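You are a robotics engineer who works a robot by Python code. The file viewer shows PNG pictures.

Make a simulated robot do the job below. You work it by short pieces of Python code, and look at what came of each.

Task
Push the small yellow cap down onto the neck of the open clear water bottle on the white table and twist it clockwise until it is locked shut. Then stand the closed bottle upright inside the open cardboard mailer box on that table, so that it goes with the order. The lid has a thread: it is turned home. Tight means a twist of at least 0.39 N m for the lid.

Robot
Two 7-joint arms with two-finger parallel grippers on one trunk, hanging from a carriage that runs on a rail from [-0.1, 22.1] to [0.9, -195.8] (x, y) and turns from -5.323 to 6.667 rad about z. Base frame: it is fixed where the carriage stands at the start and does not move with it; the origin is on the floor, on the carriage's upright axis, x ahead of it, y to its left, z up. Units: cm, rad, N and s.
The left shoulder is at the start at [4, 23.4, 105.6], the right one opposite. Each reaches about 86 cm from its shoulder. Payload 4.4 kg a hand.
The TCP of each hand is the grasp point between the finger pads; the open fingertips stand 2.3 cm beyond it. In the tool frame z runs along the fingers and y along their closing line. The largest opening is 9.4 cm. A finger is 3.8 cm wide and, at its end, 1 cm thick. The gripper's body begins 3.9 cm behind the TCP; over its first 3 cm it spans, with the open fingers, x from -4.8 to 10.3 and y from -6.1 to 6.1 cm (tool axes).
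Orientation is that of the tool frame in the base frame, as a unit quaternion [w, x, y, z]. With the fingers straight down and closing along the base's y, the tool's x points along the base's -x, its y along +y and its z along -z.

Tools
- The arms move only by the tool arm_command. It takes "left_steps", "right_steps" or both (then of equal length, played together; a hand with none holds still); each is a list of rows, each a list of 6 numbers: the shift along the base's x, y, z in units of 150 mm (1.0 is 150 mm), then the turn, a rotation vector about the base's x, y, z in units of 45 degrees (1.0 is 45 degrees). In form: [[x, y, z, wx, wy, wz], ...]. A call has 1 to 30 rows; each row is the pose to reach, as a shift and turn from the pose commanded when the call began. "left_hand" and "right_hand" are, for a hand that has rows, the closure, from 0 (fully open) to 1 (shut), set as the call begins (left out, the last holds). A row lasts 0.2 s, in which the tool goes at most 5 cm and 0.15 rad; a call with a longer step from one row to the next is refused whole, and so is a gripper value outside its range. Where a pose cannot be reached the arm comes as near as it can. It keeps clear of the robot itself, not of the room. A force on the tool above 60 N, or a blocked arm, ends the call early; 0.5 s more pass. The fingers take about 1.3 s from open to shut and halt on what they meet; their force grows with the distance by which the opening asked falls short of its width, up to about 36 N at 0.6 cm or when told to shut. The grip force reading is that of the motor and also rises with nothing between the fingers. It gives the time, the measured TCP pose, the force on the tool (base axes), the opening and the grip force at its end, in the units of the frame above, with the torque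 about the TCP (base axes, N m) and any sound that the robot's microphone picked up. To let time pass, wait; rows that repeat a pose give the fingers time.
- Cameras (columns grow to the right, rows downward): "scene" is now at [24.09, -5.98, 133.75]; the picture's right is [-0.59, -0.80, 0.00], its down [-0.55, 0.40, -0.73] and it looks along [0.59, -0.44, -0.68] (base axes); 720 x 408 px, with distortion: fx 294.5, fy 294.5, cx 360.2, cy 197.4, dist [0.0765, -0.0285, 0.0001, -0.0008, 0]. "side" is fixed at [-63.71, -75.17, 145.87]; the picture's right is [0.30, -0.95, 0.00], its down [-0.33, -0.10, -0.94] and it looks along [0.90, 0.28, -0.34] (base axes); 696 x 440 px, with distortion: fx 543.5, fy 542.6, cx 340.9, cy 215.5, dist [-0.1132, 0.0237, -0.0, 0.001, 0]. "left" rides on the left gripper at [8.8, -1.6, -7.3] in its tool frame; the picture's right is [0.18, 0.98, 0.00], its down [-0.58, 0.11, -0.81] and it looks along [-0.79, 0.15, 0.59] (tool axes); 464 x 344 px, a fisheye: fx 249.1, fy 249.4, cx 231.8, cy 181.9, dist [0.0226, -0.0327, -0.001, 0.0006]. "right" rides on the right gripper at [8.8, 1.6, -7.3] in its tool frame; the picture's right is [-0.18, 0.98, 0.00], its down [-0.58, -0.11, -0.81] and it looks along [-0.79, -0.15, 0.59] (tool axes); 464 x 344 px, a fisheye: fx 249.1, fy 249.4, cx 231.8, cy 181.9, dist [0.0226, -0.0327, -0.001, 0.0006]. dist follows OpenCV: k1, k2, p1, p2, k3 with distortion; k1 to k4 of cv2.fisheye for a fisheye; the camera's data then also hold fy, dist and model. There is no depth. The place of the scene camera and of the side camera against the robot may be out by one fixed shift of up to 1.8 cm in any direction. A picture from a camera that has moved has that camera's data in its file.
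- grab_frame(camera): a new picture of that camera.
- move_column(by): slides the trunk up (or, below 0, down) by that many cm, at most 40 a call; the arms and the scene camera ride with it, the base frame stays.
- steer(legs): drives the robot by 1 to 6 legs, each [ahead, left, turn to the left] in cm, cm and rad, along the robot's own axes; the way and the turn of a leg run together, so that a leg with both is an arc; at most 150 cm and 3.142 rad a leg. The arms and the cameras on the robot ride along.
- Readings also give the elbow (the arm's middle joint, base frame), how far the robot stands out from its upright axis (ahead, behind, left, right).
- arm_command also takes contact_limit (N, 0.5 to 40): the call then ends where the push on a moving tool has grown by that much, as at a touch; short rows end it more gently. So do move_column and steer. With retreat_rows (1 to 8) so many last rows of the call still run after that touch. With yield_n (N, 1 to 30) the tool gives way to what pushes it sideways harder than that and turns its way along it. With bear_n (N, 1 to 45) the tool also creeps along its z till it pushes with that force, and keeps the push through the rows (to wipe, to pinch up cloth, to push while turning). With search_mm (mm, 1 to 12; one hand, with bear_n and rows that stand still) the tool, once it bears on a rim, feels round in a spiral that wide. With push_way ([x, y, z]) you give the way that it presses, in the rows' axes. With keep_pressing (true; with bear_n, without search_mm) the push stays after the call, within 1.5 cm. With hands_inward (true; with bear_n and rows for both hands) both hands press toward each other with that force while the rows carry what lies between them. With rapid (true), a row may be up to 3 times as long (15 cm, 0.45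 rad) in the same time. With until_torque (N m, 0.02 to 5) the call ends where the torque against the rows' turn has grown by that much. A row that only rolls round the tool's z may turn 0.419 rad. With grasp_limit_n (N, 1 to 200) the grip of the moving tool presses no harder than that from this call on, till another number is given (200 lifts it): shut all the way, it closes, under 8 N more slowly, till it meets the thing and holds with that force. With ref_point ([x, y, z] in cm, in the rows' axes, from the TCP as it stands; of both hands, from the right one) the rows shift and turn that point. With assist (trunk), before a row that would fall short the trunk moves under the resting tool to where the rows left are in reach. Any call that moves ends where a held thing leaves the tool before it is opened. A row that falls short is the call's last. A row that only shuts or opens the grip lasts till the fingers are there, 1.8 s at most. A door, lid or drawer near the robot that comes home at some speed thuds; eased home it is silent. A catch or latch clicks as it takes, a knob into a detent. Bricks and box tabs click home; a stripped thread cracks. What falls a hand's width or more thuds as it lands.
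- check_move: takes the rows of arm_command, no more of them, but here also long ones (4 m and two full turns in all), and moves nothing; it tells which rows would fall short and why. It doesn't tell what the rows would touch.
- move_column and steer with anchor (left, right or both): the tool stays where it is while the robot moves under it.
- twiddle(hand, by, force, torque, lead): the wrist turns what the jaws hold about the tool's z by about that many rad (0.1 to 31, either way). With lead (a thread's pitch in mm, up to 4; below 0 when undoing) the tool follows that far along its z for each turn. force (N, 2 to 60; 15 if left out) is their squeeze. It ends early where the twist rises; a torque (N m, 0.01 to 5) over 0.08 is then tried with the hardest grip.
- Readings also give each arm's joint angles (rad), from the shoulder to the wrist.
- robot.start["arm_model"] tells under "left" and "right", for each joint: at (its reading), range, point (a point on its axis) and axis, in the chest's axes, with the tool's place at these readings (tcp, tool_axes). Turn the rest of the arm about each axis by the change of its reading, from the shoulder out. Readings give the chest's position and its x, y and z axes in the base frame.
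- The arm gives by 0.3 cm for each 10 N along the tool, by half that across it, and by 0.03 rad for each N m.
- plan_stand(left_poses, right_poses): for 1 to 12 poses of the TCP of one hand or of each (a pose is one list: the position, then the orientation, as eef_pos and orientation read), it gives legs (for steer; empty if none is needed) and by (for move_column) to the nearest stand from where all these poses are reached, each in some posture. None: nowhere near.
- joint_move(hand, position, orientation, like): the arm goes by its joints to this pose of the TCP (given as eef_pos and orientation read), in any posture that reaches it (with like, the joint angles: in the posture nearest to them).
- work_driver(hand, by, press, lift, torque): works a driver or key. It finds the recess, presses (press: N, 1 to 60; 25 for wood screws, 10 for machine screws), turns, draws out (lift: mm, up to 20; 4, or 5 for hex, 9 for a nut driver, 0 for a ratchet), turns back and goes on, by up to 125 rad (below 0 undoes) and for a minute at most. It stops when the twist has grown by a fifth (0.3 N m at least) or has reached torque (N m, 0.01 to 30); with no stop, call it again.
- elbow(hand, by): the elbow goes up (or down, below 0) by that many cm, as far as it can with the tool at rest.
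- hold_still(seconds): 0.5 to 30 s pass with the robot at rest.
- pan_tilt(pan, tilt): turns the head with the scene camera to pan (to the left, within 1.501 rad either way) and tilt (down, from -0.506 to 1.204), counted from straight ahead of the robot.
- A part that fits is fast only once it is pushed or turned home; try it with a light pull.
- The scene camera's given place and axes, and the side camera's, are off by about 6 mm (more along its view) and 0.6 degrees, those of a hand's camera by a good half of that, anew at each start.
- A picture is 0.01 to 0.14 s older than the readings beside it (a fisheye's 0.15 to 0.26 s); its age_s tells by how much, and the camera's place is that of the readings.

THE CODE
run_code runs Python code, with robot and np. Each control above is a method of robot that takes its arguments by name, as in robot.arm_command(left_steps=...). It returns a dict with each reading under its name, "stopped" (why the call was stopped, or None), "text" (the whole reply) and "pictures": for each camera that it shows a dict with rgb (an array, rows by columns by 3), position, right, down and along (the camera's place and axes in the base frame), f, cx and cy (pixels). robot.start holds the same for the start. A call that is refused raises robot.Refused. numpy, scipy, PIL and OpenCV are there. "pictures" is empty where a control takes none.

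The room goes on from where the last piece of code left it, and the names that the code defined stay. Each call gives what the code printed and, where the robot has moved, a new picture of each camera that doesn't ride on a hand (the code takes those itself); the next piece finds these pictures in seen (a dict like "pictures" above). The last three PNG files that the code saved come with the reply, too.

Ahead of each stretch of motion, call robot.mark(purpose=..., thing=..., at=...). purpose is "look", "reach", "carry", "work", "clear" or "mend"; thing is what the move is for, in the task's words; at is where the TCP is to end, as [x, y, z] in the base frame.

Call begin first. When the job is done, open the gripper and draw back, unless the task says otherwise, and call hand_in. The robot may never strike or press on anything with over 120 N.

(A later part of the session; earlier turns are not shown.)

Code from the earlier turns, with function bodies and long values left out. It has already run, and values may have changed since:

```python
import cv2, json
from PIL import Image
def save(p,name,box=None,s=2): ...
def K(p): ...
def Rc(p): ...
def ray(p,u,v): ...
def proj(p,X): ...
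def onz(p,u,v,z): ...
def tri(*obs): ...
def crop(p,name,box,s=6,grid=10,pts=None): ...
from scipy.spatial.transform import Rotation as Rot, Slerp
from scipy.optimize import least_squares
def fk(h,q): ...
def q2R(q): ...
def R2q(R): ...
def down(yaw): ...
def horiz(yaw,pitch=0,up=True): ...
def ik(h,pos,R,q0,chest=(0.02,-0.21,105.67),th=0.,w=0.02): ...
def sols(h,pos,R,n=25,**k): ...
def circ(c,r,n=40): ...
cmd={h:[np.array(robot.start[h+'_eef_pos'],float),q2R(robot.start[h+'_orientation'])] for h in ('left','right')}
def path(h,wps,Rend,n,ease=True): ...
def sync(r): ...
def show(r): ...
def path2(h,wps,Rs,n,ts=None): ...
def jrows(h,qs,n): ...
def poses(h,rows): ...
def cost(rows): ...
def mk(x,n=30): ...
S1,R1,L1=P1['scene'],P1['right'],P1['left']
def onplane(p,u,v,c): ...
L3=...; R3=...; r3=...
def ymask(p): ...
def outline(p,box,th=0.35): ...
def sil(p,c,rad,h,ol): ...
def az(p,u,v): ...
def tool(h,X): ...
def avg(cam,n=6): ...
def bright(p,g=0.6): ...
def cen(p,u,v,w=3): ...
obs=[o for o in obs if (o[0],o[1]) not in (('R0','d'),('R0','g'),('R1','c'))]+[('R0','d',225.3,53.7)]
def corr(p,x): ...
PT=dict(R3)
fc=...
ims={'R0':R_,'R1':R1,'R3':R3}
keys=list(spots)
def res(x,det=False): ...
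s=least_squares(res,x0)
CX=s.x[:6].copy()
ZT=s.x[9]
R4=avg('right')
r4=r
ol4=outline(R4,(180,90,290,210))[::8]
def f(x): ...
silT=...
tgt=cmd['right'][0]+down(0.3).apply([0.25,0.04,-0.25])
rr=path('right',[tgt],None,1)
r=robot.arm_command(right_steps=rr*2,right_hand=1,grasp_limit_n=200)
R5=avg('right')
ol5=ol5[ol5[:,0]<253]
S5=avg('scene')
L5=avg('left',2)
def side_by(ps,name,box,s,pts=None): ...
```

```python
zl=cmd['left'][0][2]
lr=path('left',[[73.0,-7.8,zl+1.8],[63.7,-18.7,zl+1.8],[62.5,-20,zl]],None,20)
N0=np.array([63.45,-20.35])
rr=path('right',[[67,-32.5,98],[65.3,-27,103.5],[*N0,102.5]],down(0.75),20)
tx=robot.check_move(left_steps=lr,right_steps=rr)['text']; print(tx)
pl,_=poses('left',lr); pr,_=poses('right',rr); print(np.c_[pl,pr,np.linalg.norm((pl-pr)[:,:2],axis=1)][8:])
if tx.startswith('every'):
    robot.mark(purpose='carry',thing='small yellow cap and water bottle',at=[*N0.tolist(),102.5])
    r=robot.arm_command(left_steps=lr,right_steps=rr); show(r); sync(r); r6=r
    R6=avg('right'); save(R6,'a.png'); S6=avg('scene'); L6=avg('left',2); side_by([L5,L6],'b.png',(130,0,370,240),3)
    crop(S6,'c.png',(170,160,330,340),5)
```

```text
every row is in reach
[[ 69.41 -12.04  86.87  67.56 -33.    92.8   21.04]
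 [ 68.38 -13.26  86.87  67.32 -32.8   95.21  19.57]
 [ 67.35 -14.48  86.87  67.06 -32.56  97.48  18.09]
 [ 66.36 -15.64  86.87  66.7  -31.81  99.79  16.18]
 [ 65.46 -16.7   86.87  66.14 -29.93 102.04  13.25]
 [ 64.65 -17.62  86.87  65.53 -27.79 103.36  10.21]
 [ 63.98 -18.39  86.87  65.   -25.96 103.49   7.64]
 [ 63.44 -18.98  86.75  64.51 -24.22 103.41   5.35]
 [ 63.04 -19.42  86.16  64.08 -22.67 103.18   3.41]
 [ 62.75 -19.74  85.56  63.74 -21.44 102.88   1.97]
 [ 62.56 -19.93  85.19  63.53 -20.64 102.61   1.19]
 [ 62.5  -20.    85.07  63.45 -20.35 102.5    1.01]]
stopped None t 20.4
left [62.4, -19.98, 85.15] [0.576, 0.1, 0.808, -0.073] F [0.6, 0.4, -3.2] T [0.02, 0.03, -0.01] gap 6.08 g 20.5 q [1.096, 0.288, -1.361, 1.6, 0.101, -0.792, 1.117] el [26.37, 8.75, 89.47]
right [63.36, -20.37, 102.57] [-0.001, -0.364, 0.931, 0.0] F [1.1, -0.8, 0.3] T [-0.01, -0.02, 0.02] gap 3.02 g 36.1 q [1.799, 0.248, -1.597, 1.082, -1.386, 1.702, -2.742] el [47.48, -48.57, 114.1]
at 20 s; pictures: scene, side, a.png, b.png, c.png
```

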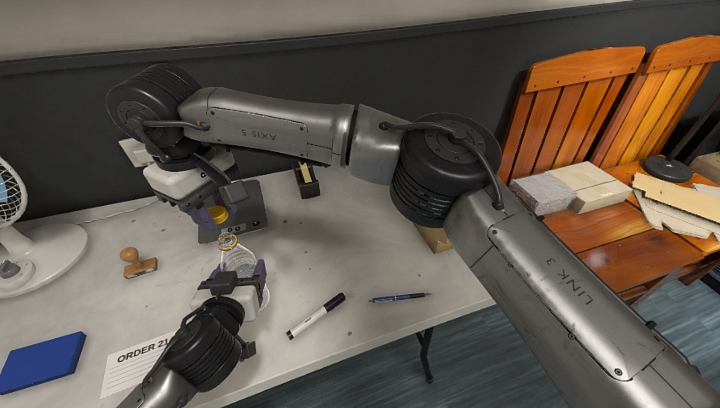

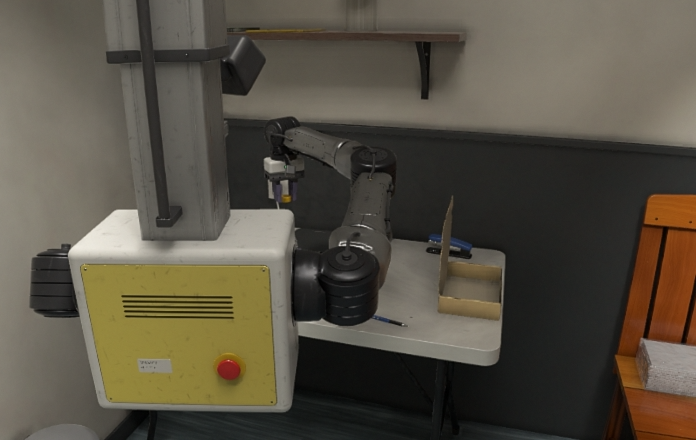

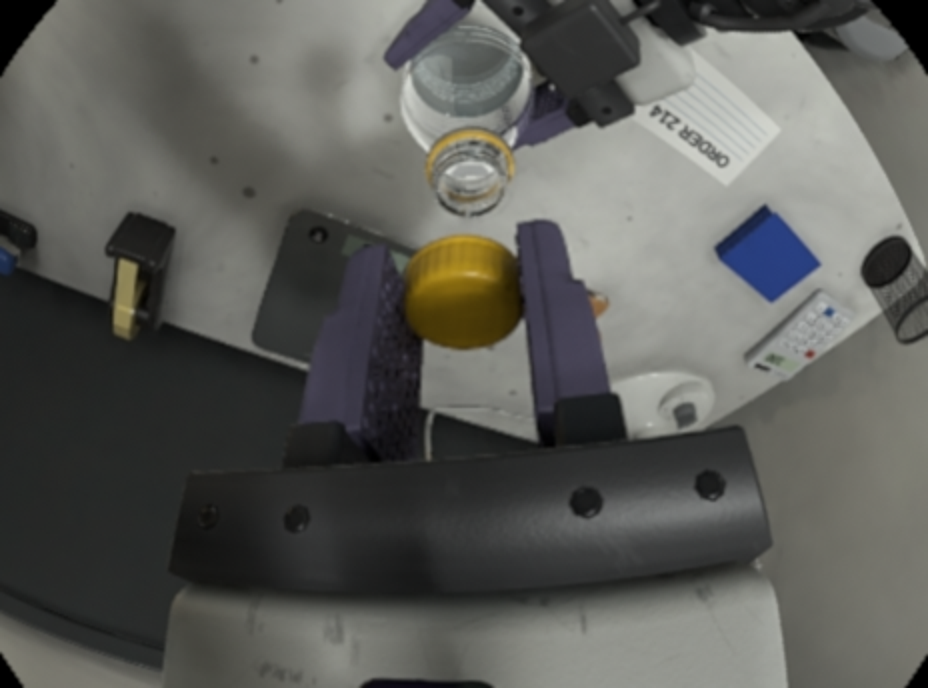

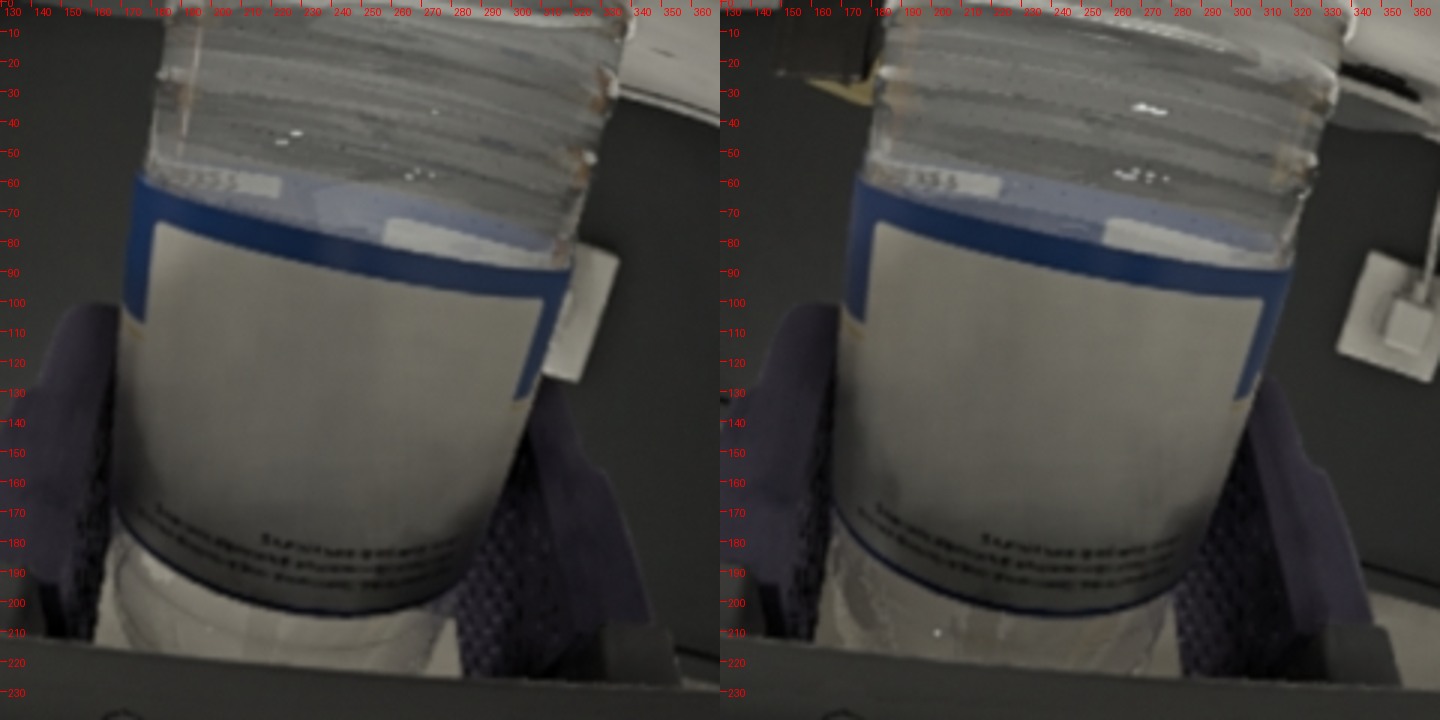

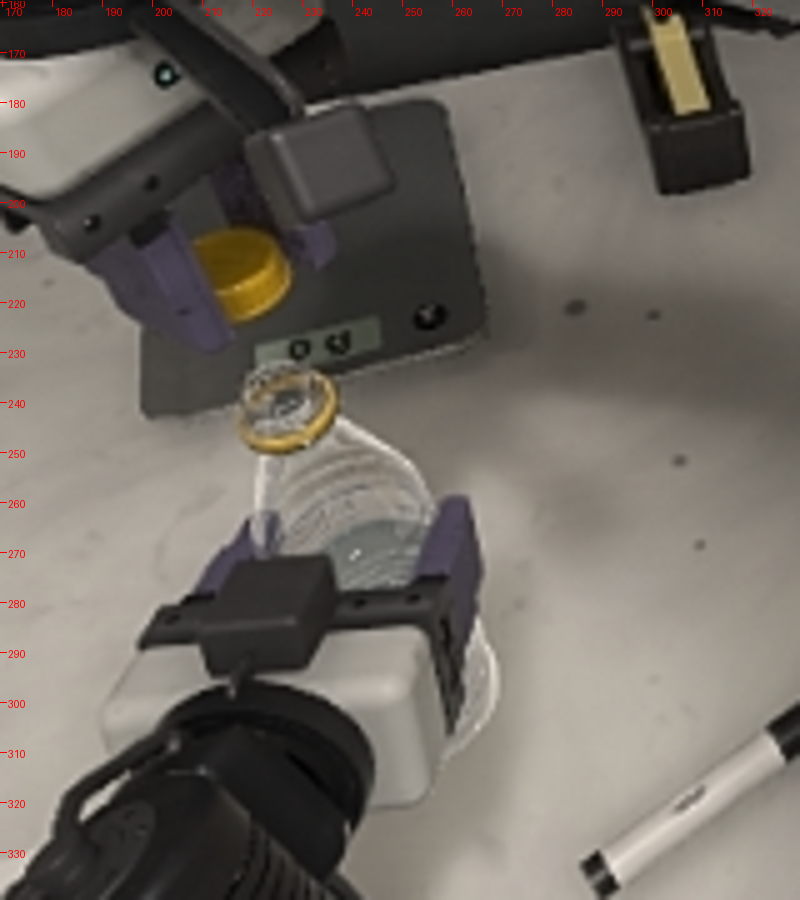

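```python
sp={k:np.r_[s.x[10+2*i:12+2*i],ZT] for i,k in enumerate(keys)}
ims['R6']=R6; ims['R4']=R4
obs=[o for o in obs if o[0] not in ('R6','R4')]
for k,(u,v) in {'a':(124,96),'f':(107,80),'b':(127,29.5),'c':(193.7,59)}.items():
    a=cen(R6,u,v,5); print(k,proj(corr(R6,CX),sp[k]),np.array(a)); obs.append(('R6',k,a[0],a[1]))
for k,(u,v) in {'b':(232.7,187.3),'c':(376,196.5)}.items():
    a=cen(R4,u,v,8); print(k,proj(corr(R4,CX),sp[k]),np.array(a)); obs.append(('R4',k,a[0],a[1]))
names=list(ims)
fc2=[f for f in fc if f[:2]!=(-1,-4.71)]+[(-1,-4.71,162.7,174.2),(1,-1.515,192.3,121),(1,1.515,258,111)]
def res2(x):
    cx=x[:6]; w,zt,dg,zT=x[6:10]; out=[]; n0=10+2*len(keys); dp=x[n0:].reshape(-1,3); C={}
    for nm,d in zip(names,dp): C[nm]=corr(ims[nm],cx); C[nm]['position']=C[nm]['position']+d
    for nm,k,u,v in obs:
        i=10+2*keys.index(k); out+=list((proj(C[nm],[x[i],x[i+1],zT])[0]-[u,v])/0.35)
    for sx,y,u,v in fc2: out+=list((proj(corr(PT,cx),[sx*w,y+np.sign(y)*dg,zt])[0]-[u,v])/0.6)
    return np.r_[out,cx[:3]/0.3,cx[3:]/0.006,(zt-2.3)/0.07,dg/0.05,dp.ravel()/0.08]
sb=least_squares(res2,np.r_[s.x,np.zeros(3*len(names))]); sd=np.sqrt(np.diag(np.linalg.inv(sb.jac.T@sb.jac)))
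print(sb.x[:3],np.degrees(sb.x[3:6]),sb.x[6:10],'sd',sd[:3],sd[6:10],'rms',np.sqrt(np.mean(sb.fun**2))); print(sb.x[-15:])
CX=sb.x[:6].copy(); ZT=sb.x[9]; PTc=corr(PT,CX)
crop(R6,'a.png',(195,55,275,180),8); crop(S6,'b.png',(200,195,250,260),14)
```

```text
a [[124.13  95.35]] [123.99  95.75  30.58]
f [[106.78  79.31]] [106.62  79.73  25.36]
b [[127.08  28.82]] [126.56  29.4   38.06]
c [[194.36  58.21]] [193.73  58.62  39.22]
b [[232.56 183.72]] [232.54 187.06  19.14]
c [[374.83 193.64]] [375.5  196.4   59.78]
[ 0.35 -0.05 -0.09] [-0.23  0.18  0.02] [ 1.85  2.31  0.07 73.91] sd [0.06 0.03 0.09] [0.02 0.07 0.02 0.13] rms 0.5463560814655026
[-0.05 -0.03 -0.03 -0.    0.09  0.04  0.09 -0.01  0.08 -0.05 -0.03 -0.01  0.01 -0.02 -0.08]
at 20 s; pictures: a.png, b.png
```

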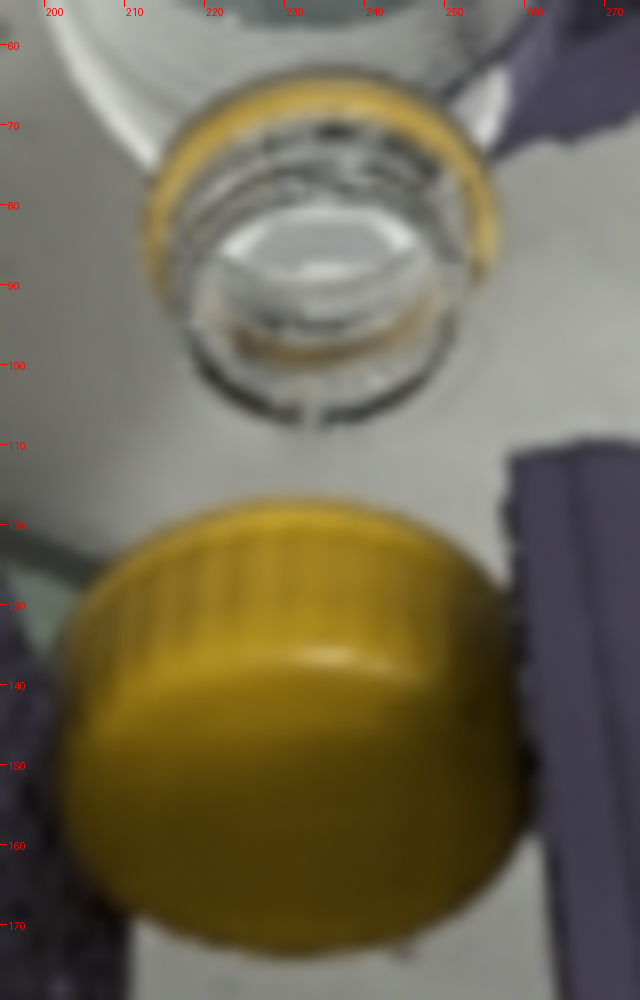

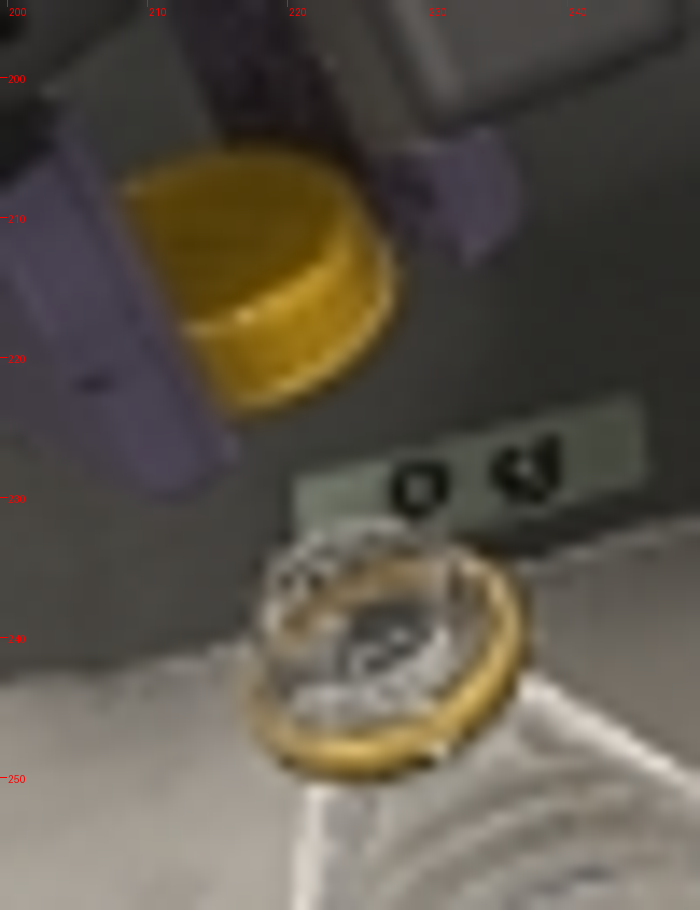

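```python
for zb in (2.3,2.45,2.6):
    s3=least_squares(lambda x:silT([x[0]-1,x[1]-1,zb],x[2],x[3],ol4),[1,1,1.5,1.2],diff_step=1e-2); print('before close',zb,s3.x-[1,1,0,0])
ol6=outline(R6,(190,112,275,185),0.4)[::6]; ol6=ol6[(ol6[:,0]<254)&((ol6[:,0]>212)|(ol6[:,1]<134))]
for zb in (2.3,2.45,2.6):
    s3=least_squares(lambda x:silT([x[0]-1,x[1]-1,zb],x[2],x[3],ol6),[1,1,1.5,1.2],diff_step=1e-2); print('held',zb,s3.x-[1,1,0,0],np.std(s3.fun))
ringR=np.array([(214,88),(213.8,82),(216,76.5),(220,71.5),(227,67.5),(235.5,66.2),(244,68),(251,73),(254.7,79),(255,85)])
ringS=np.array([(218.3,245),(220.5,247.6),(224.3,248.6),(229,247.4),(233,244.5),(235.7,240.5),(235.6,237)])
def cres(p,c,rad,uv): return np.array([np.linalg.norm((onz(p,u,v,c[2])-c)[:2])-rad for u,v in uv])
R6c=corr(R6,CX)
for z in (93.5,93.8,94.1):
    f=least_squares(lambda x:cres(R6c,np.r_[x[:2],z],x[2],ringR),[63.4,-20.3,1.5]); print(z,f.x,np.std(f.fun))
# scene camera: correct with table spots + held cap
CAPT=np.array([0.27,0.0,2.43]); capw=tool('right',CAPT); print('cap base',capw)
sp={k:np.r_[sb.x[10+2*i:12+2*i],ZT] for i,k in enumerate(keys)}
so={}
for k,(u,v) in {'a':(284.6,221),'f':(300.3,222.6),'b':(305.5,251.6),'d':(349,334),'c':(258.5,262),'g':(225.5,299)}.items():
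    a=cen(S1,u,v,3); so[k]=a[:2]; print(k,np.array(a),proj(S1,sp[k]))
olS=outline(S6,(203,200,232,228),0.3)[::3]; olS=olS[olS[:,0]>210+(olS[:,1]-207)*0.45+1]
def cS(p,x):
    q=dict(p); q['position']=p['position']+x[:3]; q['right'],q['down'],q['along']=(Rot.from_rotvec(x[3:6]).as_matrix()@Rc(p)).T; return q
def fs(x):
    x=x-1
    return np.r_[np.concatenate([(proj(cS(S1,x),sp[k])[0]-so[k])/0.4 for k in so]),sil(cS(S6,x),capw,1.5,1.32,olS)/0.6,x[:3]/1.0,x[3:]/0.01]
f=least_squares(fs,np.ones(6),diff_step=1e-3); SX=f.x-1; print(SX,f.fun[:12],np.std(f.fun))
S6c=cS(S6,SX)
f=least_squares(lambda x:np.r_[cres(R6c,x[:3],x[3],ringR),cres(S6c,x[:3],x[3],ringS)],[63.4,-20.3,94,1.5]); print('ring',f.x,np.std(f.fun)); ring=f.x
crop(S6,'b.png',(200,195,250,260),14,pts=proj(S6c,np.vstack([circ(ring[:3],ring[3]),circ(capw,1.5),circ(capw+[0,0,1.32],1.4)])))
```

```text
before close 2.3 [0.31 0.06 1.46 1.32]
before close 2.45 [0.17 0.03 1.48 1.34]
before close 2.6 [0.03 0.01 1.51 1.36]
held 2.3 [0.23 0.03 1.47 1.15] 0.17450329229007622
held 2.45 [0.08 0.   1.49 1.17] 0.17461628578175417
held 2.6 [-0.06 -0.03  1.51  1.18] 0.1747393619256112
93.5 [ 63.94 -20.03   1.56] 0.013031878278300154
93.8 [ 63.79 -20.13   1.53] 0.012793557942396491
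94.1 [ 63.64 -20.23   1.5 ] 0.012555237606493082
cap base [ 63.16 -20.55 100.14]
a [284.47 221.13  55.  ] [[284.48 218.25]]
f [299.94 222.7   47.83] [[300.16 219.62]]
b [305.17 251.78  53.17] [[305.81 248.52]]
d [348.8  333.25  62.33] [[351.37 328.95]]
c [257.46 264.42  58.83] [[257.87 261.37]]
g [225.2  299.26  62.33] [[225.65 296.6 ]]
[ 0.12 -0.49  0.57 -0.   -0.    0.01] [-0.16 -0.13  0.16 -0.25  0.02 -0.17  1.57  0.06 -0.59 -0.62 -1.52  0.02] 0.7736595024449686
ring [ 63.92 -20.02  93.49   1.53] 0.049107239929266404
at 20 s; pictures: b.png
```

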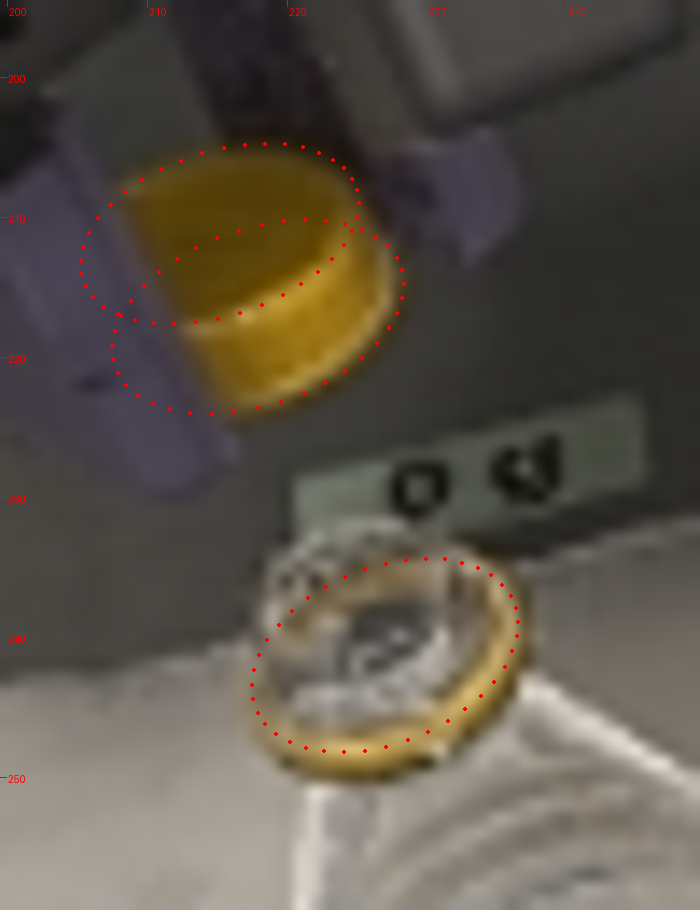

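```python
CAPT=np.array([0.05,0.0,2.5])
robot.mark(purpose='carry',thing='small yellow cap',at=[63.85,-20.08,98.7])
lr=path('left',[cmd['left'][0]+[0,0,-0.22]],None,5)
rr=path('right',[[63.85,-20.08,98.7]],down(0.75),5)
r=robot.arm_command(left_steps=lr,right_steps=rr); show(r); sync(r); r7=r
R7=avg('right'); S7=avg('scene')
crop(R7,'a.png',(190,80,280,180),10); crop(S7,'b.png',(200,205,250,260),14)
```

```text
stopped None t 21.8
left [62.37, -20.01, 85.13] [0.578, 0.102, 0.806, -0.073] F [-0.3, 0.2, 5.5] T [0.12, 0.03, 0.01] gap 6.08 g 21.1 q [1.093, 0.288, -1.361, 1.602, 0.096, -0.792, 1.117] el [26.38, 8.52, 89.31]
right [63.87, -20.12, 98.69] [-0.001, -0.369, 0.93, 0.0] F [-0.8, -0.4, 0.7] T [-0.01, 0.02, 0.01] gap 3.02 g 36.1 q [1.756, 0.246, -1.639, 1.087, -1.398, 1.635, -2.752] el [47.8, -48.33, 112.39]
at 22 s; pictures: scene, side, a.png, b.png
```

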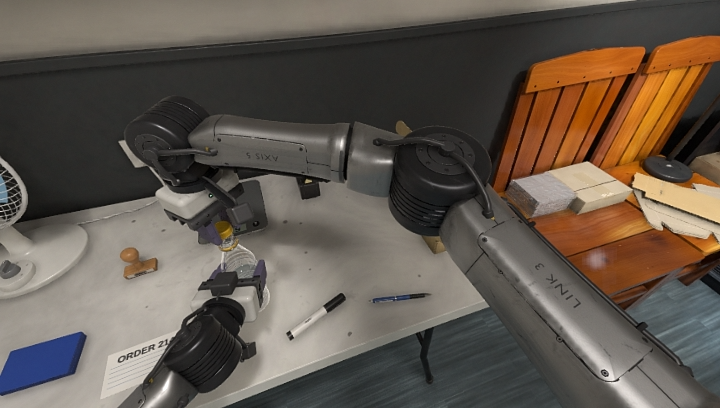

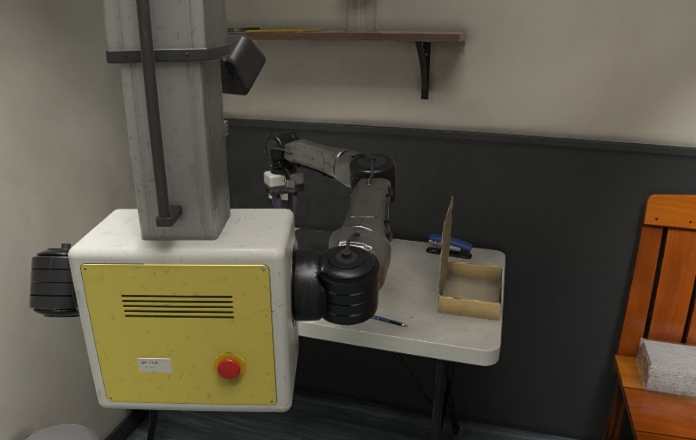

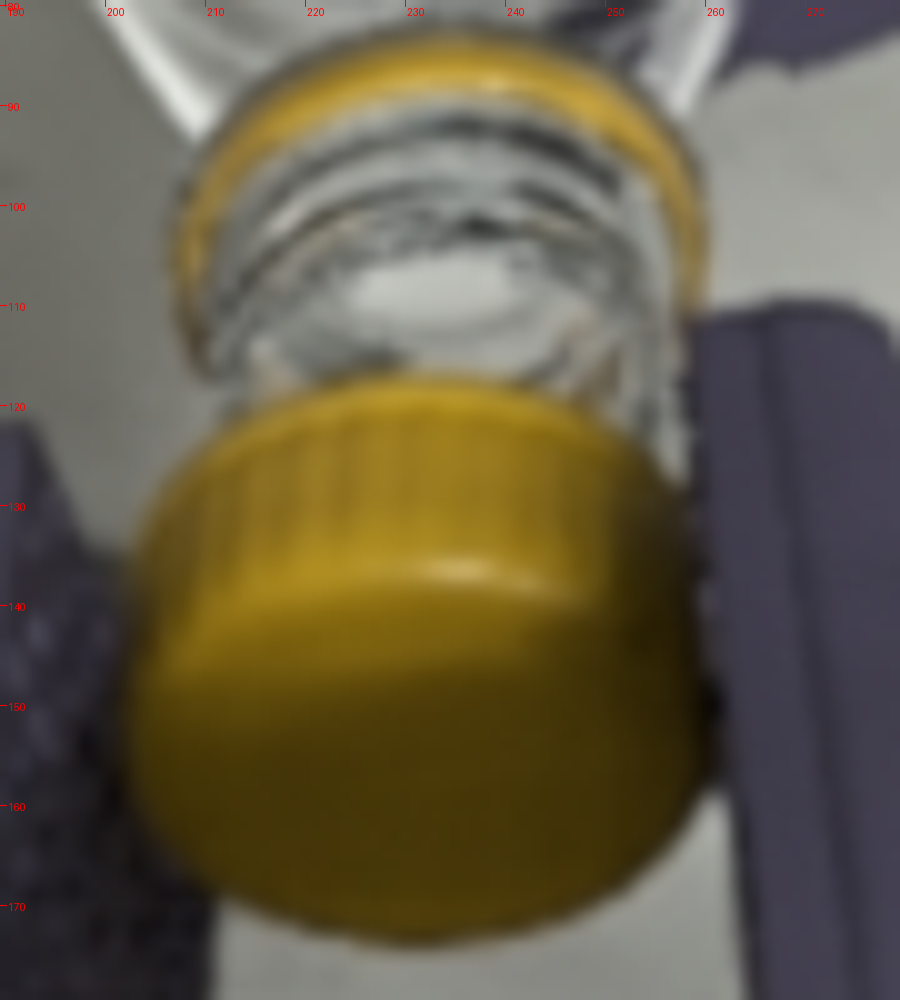

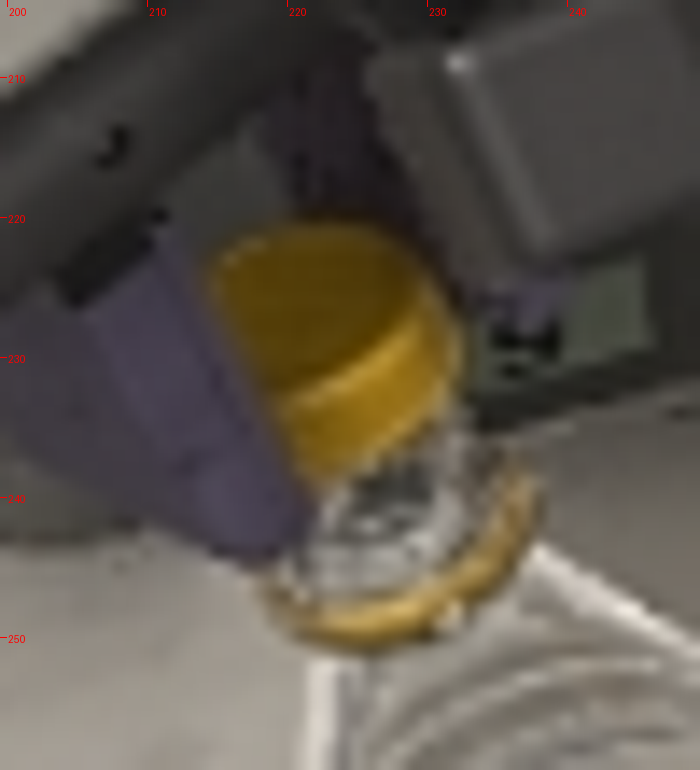

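```python
ringR7=np.array([(208.7,110),(208.6,104),(211.3,97.5),(217,92),(225,87.8),(234.5,86.4),(244,88),(251,91.8),(256,97),(258.5,103),(258.7,108)])
ringS7=np.array([(219,246.3),(221.5,248.3),(225,249),(229.5,247.8),(233.5,245),(236.3,241),(236.6,238.5)])
R7c=corr(R7,CX); capw=tool('right',CAPT); print('cap',capw)
for z in (93.3,93.6,93.9):
    f=least_squares(lambda x:cres(R7c,np.r_[x[:2],z],x[2],ringR7),[63.4,-20.3,1.5]); print(z,f.x,np.std(f.fun))
olS=outline(S7,(208,216,236,241),0.33)[::3]; olS=olS[(olS[:,0]>215+(olS[:,1]-224)*0.45+1)&(olS[:,1]<232)]
def fs(x):
    x=x-1
    return np.r_[np.concatenate([(proj(cS(S1,x),sp[k])[0]-so[k])/0.4 for k in so]),sil(cS(S7,x),capw,1.5,1.28,olS)/0.6,x[:3]/1.0,x[3:]/0.01]
f=least_squares(fs,np.ones(6),diff_step=1e-3); SX=f.x-1; print(SX,np.std(f.fun)); S7c=cS(S7,SX)
for z in (93.3,93.6,93.9):
    f=least_squares(lambda x:cres(S7c,np.r_[x[:2],z],1.54,ringS7),[63.4,-20.3]); print('S',z,f.x,np.std(f.fun))
f=least_squares(lambda x:np.r_[cres(R7c,x[:3],x[3],ringR7),cres(S7c,x[:3],x[3],ringS7)],[63.4,-20.3,94,1.5]); print('ring',f.x,np.std(f.fun)); ring=f.x
crop(R7,'a.png',(190,80,280,180),10,pts=proj(R7c,np.vstack([circ(ring[:3],ring[3]),circ(ring[:3]+[0,0,1.3],1.25),circ(capw,1.5),circ(capw+[0,0,1.28],1.4)])))
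crop(S7,'b.png',(200,205,250,260),14,pts=proj(S7c,np.vstack([circ(ring[:3],ring[3]),circ(capw,1.5),circ(capw+[0,0,1.28],1.4)])))
```

```text
cap [ 63.83 -20.16  96.19]
93.3 [ 64.23 -19.83   1.6 ] 0.008485232264861645
93.6 [ 64.04 -19.95   1.56] 0.008287817117059044
93.9 [ 63.86 -20.08   1.52] 0.008090401969258275
[-0.22 -0.85  0.51 -0.   -0.01  0.01] 0.5852598070204393
S 93.3 [ 64.02 -20.05] 0.044042484159527245
S 93.6 [ 63.75 -20.13] 0.04658729696710611
S 93.9 [ 63.47 -20.21] 0.049427092840210095
ring [ 64.23 -19.89  93.15   1.57] 0.08319012661115269
at 22 s; pictures: a.png, b.png
```

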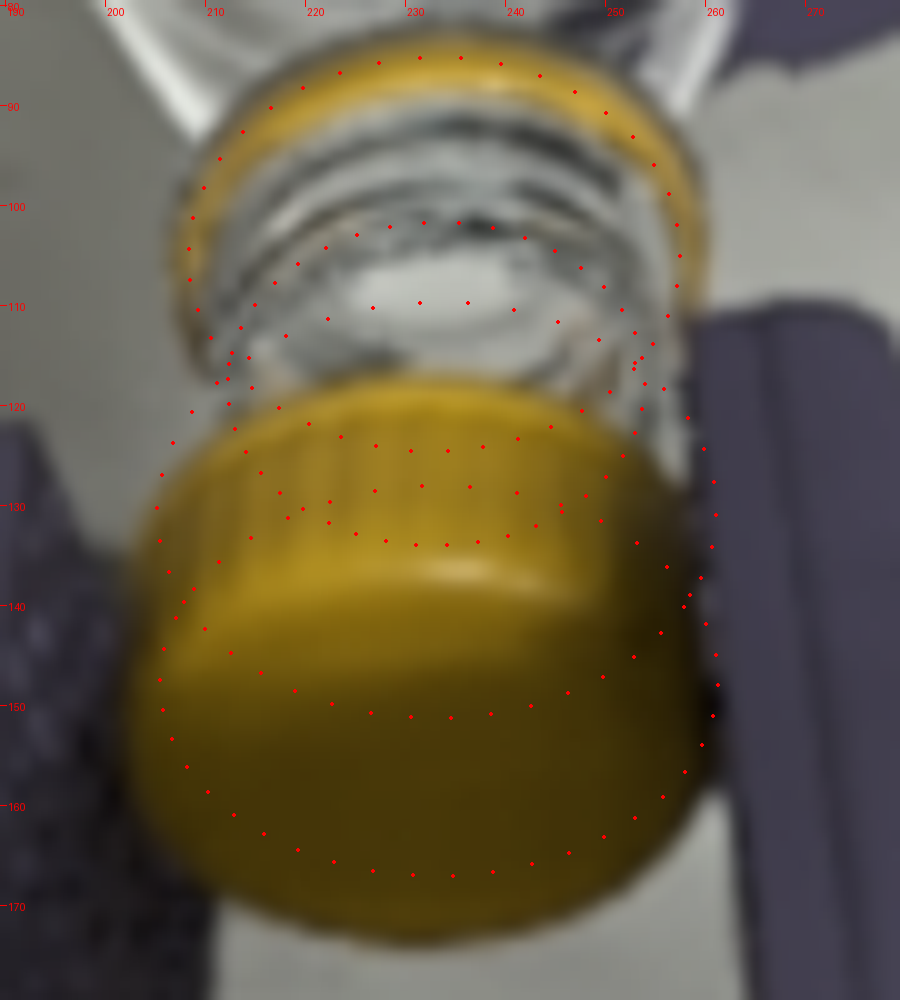

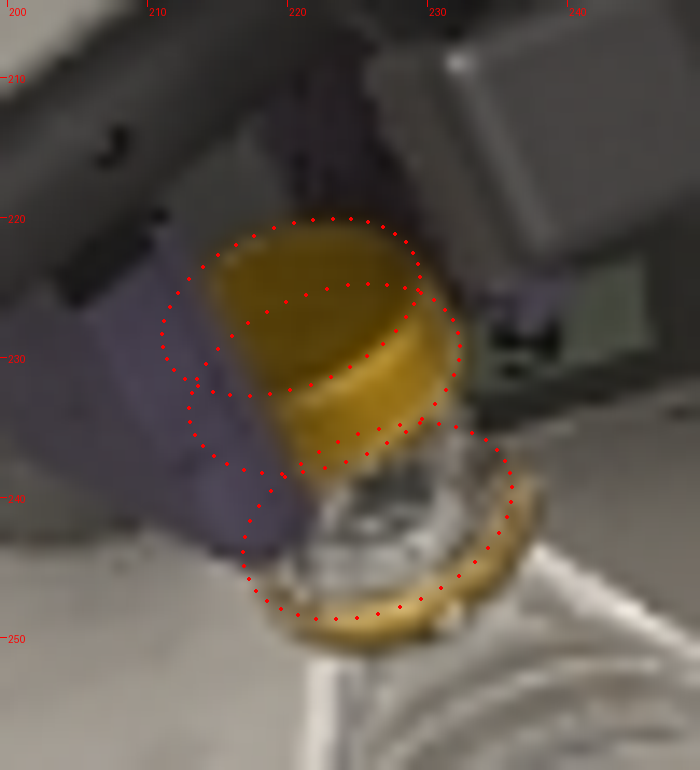

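```python
for nm,p,rr_ in (('R3',R3,r3),('R4',R4,r4),('R6',R6,r6),('R7',R7,r7)):
    print(nm,q2R(rr_['right_orientation']).inv().apply(p['position']-rr_['right_eef_pos']))
def t2w(pc,X): return pc['position']+(Rc(pc)@np.linalg.inv(Rc(PTc))@(np.array(X,float)-PTc['position']))
capw=t2w(R7c,CAPT); print('cap',capw,'tcp',t2w(R7c,[0,0,0]),t2w(R6c,[0,0,0]))
f=least_squares(fs,np.ones(6),diff_step=1e-3); SX=f.x-1; print(SX,np.std(f.fun)); S7c=cS(S7,SX)
for z in (93.3,93.6,93.9,94.2):
    f=least_squares(lambda x:cres(S7c,np.r_[x[:2],z],1.54,ringS7),[63.4,-20.3]); g=least_squares(lambda x:cres(R7c,np.r_[x[:2],z],x[2],ringR7),[63.4,-20.3,1.5]); print(z,'S',f.x-capw[:2],'R',g.x[:2]-capw[:2],g.x[2])
print('left-based axis',tool('left',[-0.1,0,1.0]))
crop(S7,'b.png',(200,205,250,260),14,pts=proj(S7c,np.vstack([circ([*capw[:2],93.8],1.54),circ(capw,1.5),circ(capw+[0,0,1.28],1.4)])))
crop(R7,'a.png',(190,80,280,180),10,pts=proj(R7c,np.vstack([circ([*capw[:2],93.8],1.54),circ(capw,1.5),circ(capw+[0,0,1.28],1.4)])))
```

```text
R3 [ 8.77  1.73 -7.03]
R4 [ 8.57  1.63 -7.25]
R6 [ 8.76  1.45 -7.22]
R7 [ 8.58  1.6  -7.39]
cap [ 64.05 -20.11  96.55] tcp [ 64.1  -20.08  99.05] [ 63.55 -20.57 102.76]
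[ 0.4  -0.72  1.53 -0.    0.01  0.01] 0.555293375971896
93.3 S [0.45 0.19] R [0.17 0.28] 1.5975092902141215
93.6 S [0.19 0.12] R [-0.01  0.16] 1.5603420657566656
93.9 S [-0.08  0.04] R [-0.19  0.04] 1.5231748412905335
94.2 S [-0.34 -0.04] R [-0.38 -0.08] 1.4860076158287503
left-based axis [ 63.32 -20.25  84.9 ]
at 22 s; pictures: b.png, a.png
```

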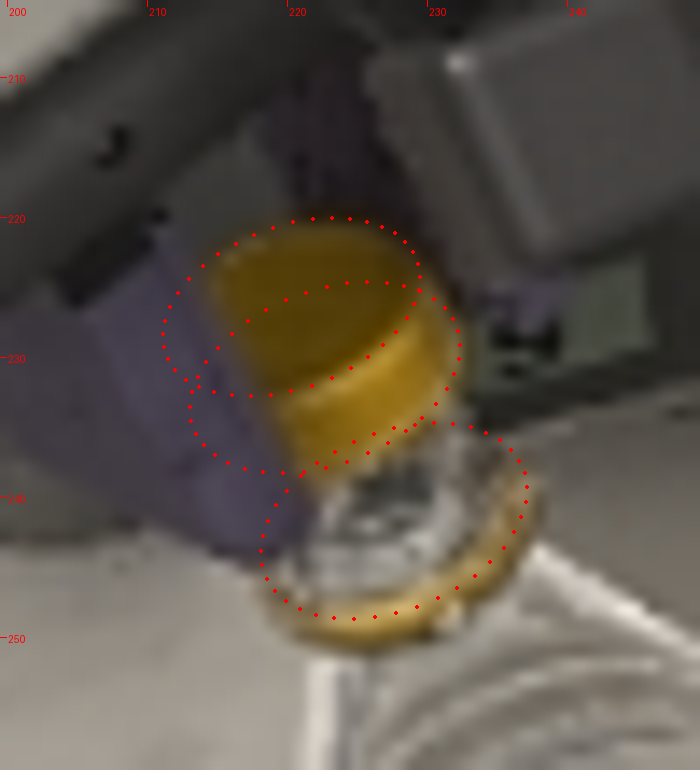

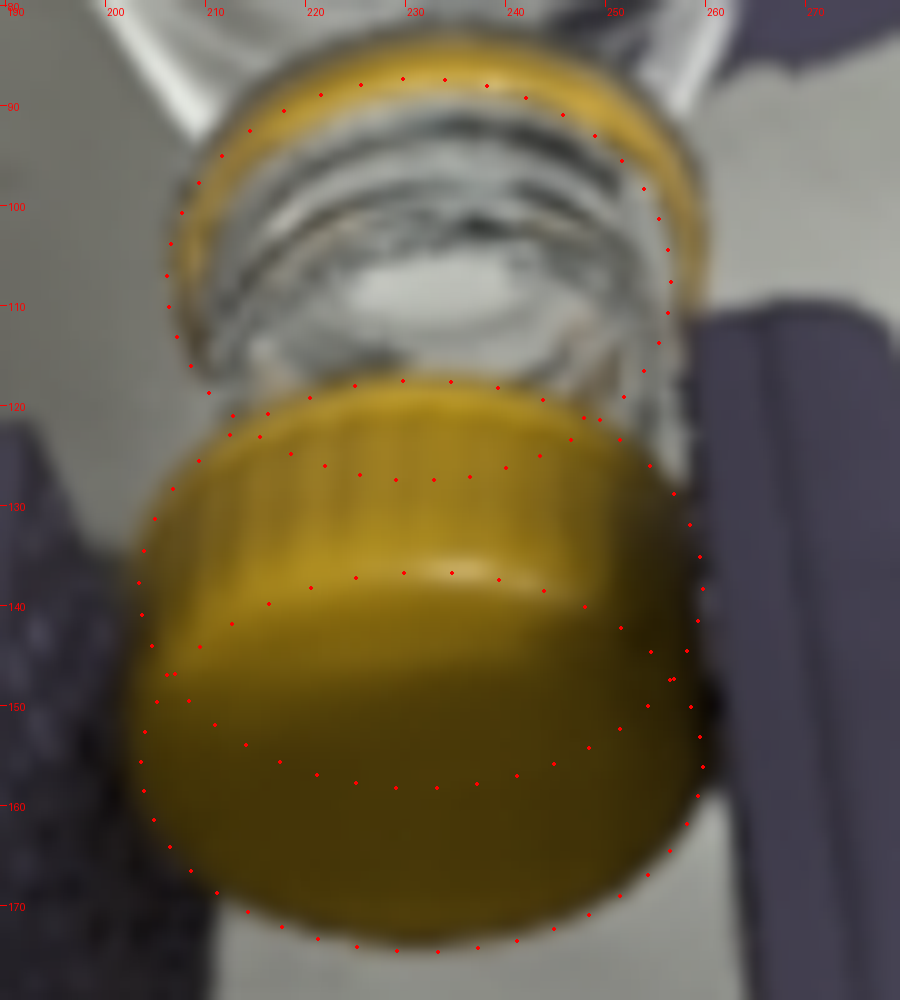

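```python
robot.mark(purpose='work',thing='small yellow cap',at=[63.65,-20.1,96.7])
rows=[[-0.22/15,0.02/15,-d/15,0,0,0] for d in [0.45,0.85,1.15,1.35,1.55,1.75,1.9,2.05,2.2,2.35,2.5,2.65,2.8]]
r=robot.arm_command(right_steps=rows,contact_limit=5); show(r); sync(r); r8=r; print(r['text'][:300])
R8=avg('right'); S8=avg('scene'); R8c=corr(R8,CX); capw=t2w(R8c,CAPT); print(capw)
crop(R8,'a.png',(190,80,280,180),10,pts=proj(R8c,np.vstack([circ([*capw[:2],93.95],1.52),circ(capw,1.5)]))); crop(S8,'b.png',(200,205,250,260),14)
```

```text
stopped stopped in row 5 (right hand): the force on the tool changed by as much as was asked; the commanded pose now lies on the row's line, as far along as the tool got t 23.3
left [62.35, -19.99, 85.14] [0.578, 0.101, 0.807, -0.074] F [0.2, -0.5, -0.1] T [0.02, -0.05, 0.0] gap 6.08 g 21.1 q [1.093, 0.29, -1.361, 1.602, 0.096, -0.792, 1.115] el [26.38, 8.52, 89.31]
right [63.67, -20.15, 97.77] [-0.001, -0.369, 0.93, 0.0] F [0.2, 0.5, 1.2] T [-0.02, 0.01, 0.0] gap 3.02 g 36.1 q [1.744, 0.255, -1.642, 1.108, -1.407, 1.621, -2.742] el [47.99, -48.46, 111.98]
clock: 23.3
left_eef_pos: [62.35, -19.99, 85.14]
left_orientation: [0.578, 0.101, 0.807, -0.074]
left_ft_force: [0.2, -0.5, -0.1]
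left_ft_torque: [0.02, -0.05, 0.0]
left_finger_gap: 6.08
left_grasp_force: 21.1
left_joint angles: [1.093, 0.29, -1.361, 1.602, 0.096, -0.792, 1.115]
left_elbow: [26.38, 
[ 63.81 -20.18  95.36]
at 23 s; pictures: scene, side, a.png, b.png
```

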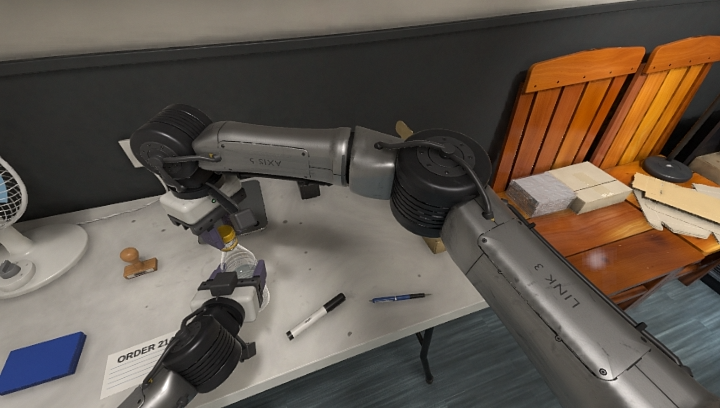

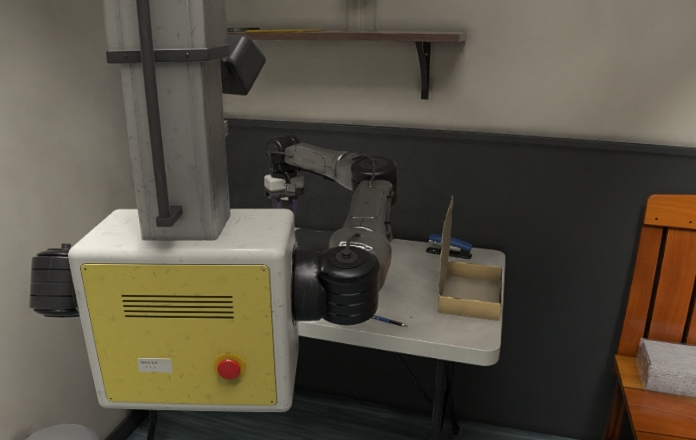

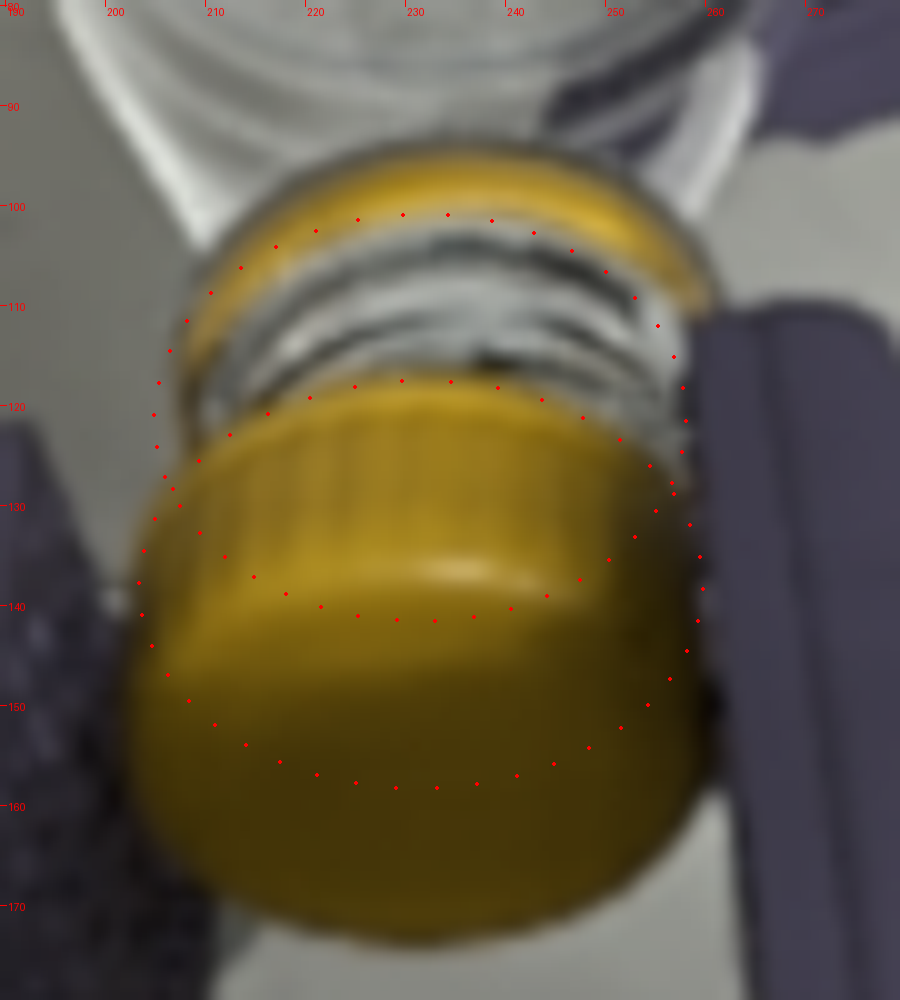

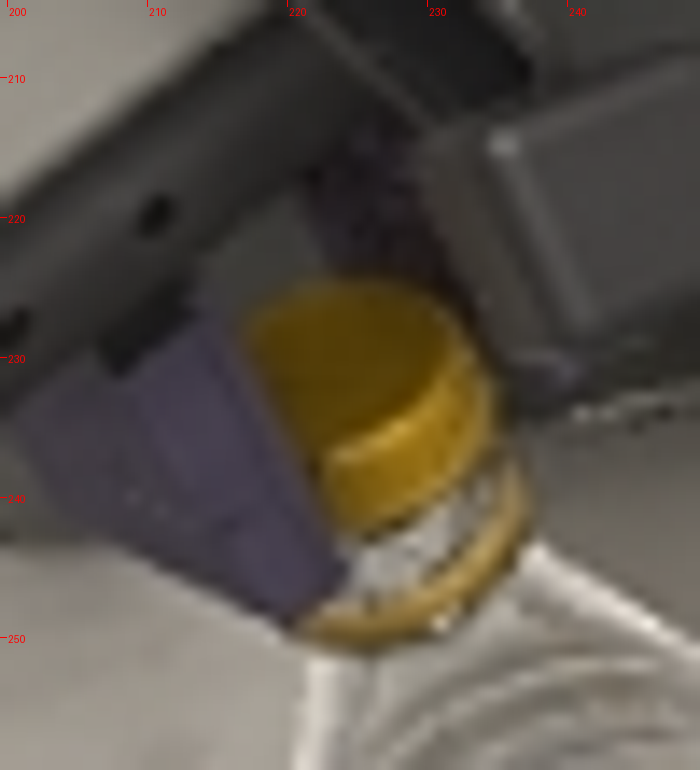

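```python
def ringpts(p,c,rad,a0,a1,n=15):
    m=np.asarray(p['rgb'],float); m=m[...,0]-m[...,2]
    from scipy.ndimage import map_coordinates
    out=[]; ac=np.arctan2(*(p['position']-c)[1::-1])
    for a in ac+np.linspace(a0,a1,n):
        rs=np.linspace(rad-0.4,rad+0.4,41); uv=proj(p,np.array(c)+np.outer(rs,[np.cos(a),np.sin(a),0])); w=map_coordinates(m,uv.T[::-1],order=1); w=np.clip(w-0.5*w.max(),0,None)
        out.append((uv*w[:,None]).sum(0)/w.sum())
    return np.array(out)
for nm,p,c,aa in (('R6',R6c,[63.7,-20.17,93.9],1.35),('R7',R7c,[63.86,-20.08,93.9],1.35),('R8',R8c,[63.6,-20.2,93.9],1.1)):
    uv=ringpts(p,c,1.52,-aa,aa); cw=t2w(p,CAPT)
    for z in (93.6,93.9,94.2):
        g=least_squares(lambda x:cres(p,np.r_[x[:2],z],x[2],uv),[63.4,-20.3,1.5]); print(nm,z,g.x[:2],'off',g.x[:2]-cw[:2],'r',round(g.x[2],3),round(np.std(g.fun),3))
olS=outline(S8,(210,220,238,243),0.36)[::2]; olS=olS[(olS[:,0]>217+(olS[:,1]-228)*0.45+1)&(olS[:,1]<235)]
def fs(x):
    x=x-1
    return np.r_[np.concatenate([(proj(cS(S1,x),sp[k])[0]-so[k])/0.4 for k in so]),sil(cS(S8,x),capw,1.5,1.28,olS)/0.6,x[:3]/1.0,x[3:]/0.01]
f=least_squares(fs,np.ones(6),diff_step=1e-3); S8c=cS(S8,f.x-1)
uv=np.array([(222,249),(225.5,249.2),(229.5,247.8),(233.5,245),(236.2,241),(236.2,238.5)])
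for z in (93.6,93.9,94.2):
    f=least_squares(lambda x:cres(S8c,np.r_[x[:2],z],1.53,uv),[63.4,-20.3]); print(z,'S',f.x-capw[:2])
```

```text
R6 93.6 [ 63.89 -20.03] off [0.39 0.56] r 1.527 0.006
R6 93.9 [ 63.74 -20.13] off [0.24 0.46] r 1.499 0.006
R6 94.2 [ 63.59 -20.23] off [0.09 0.36] r 1.471 0.006
R7 93.6 [ 64.02 -19.94] off [-0.03  0.17] r 1.551 0.013
R7 93.9 [ 63.84 -20.07] off [-0.22  0.05] r 1.514 0.012
R7 94.2 [ 63.65 -20.19] off [-0.4  -0.07] r 1.477 0.012
R8 93.6 [ 63.73 -19.96] off [-0.08  0.22] r 1.501 0.009
R8 93.9 [ 63.53 -20.1 ] off [-0.29  0.08] r 1.461 0.008
R8 94.2 [ 63.33 -20.24] off [-0.49 -0.06] r 1.422 0.008
93.6 S [0.1  0.29]
93.9 S [-0.17  0.21]
94.2 S [-0.44  0.14]
at 23 s; pictures: none, as the robot has not moved
```

```python
robot.mark(purpose='work',thing='small yellow cap',at=[63.35,-20.07,97.0])
rows=[[-0.32/15,0.09/15,-d/15,0,0,0] for d in [-0.03,0.1,0.25,0.4,0.55,0.7,0.85,1.0,1.15,1.3]]
r=robot.arm_command(right_steps=rows,contact_limit=6); show(r); sync(r); r9=r
R9=avg('right'); S9=avg('scene'); R9c=corr(R9,CX); capw=t2w(R9c,CAPT); print(capw)
crop(R9,'a.png',(190,80,280,180),10,pts=proj(R9c,np.vstack([circ([*capw[:2],94.1],1.49),circ(capw,1.5)]))); crop(S9,'b.png',(200,205,250,260),14)
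```

```text
stopped stopped in row 9 (right hand): the force on the tool changed by as much as was asked; the commanded pose now lies on the row's line, as far along as the tool got t 25.6
left [62.26, -19.99, 85.08] [0.577, 0.101, 0.807, -0.074] F [-0.2, 0.4, -1.6] T [0.0, -0.1, 0.03] gap 6.08 g 20.9 q [1.091, 0.291, -1.36, 1.604, 0.093, -0.792, 1.117] el [26.01, 8.86, 89.17]
right [63.35, -20.18, 97.14] [0.0, -0.367, 0.93, -0.002] F [0.7, -1.0, 0.4] T [-0.04, -0.03, -0.04] gap 3.02 g 35.8 q [1.737, 0.258, -1.646, 1.131, -1.415, 1.613, -2.723] el [47.92, -48.67, 111.93]
[ 63.35 -20.09  94.76]
at 26 s; pictures: scene, side, a.png, b.png
```

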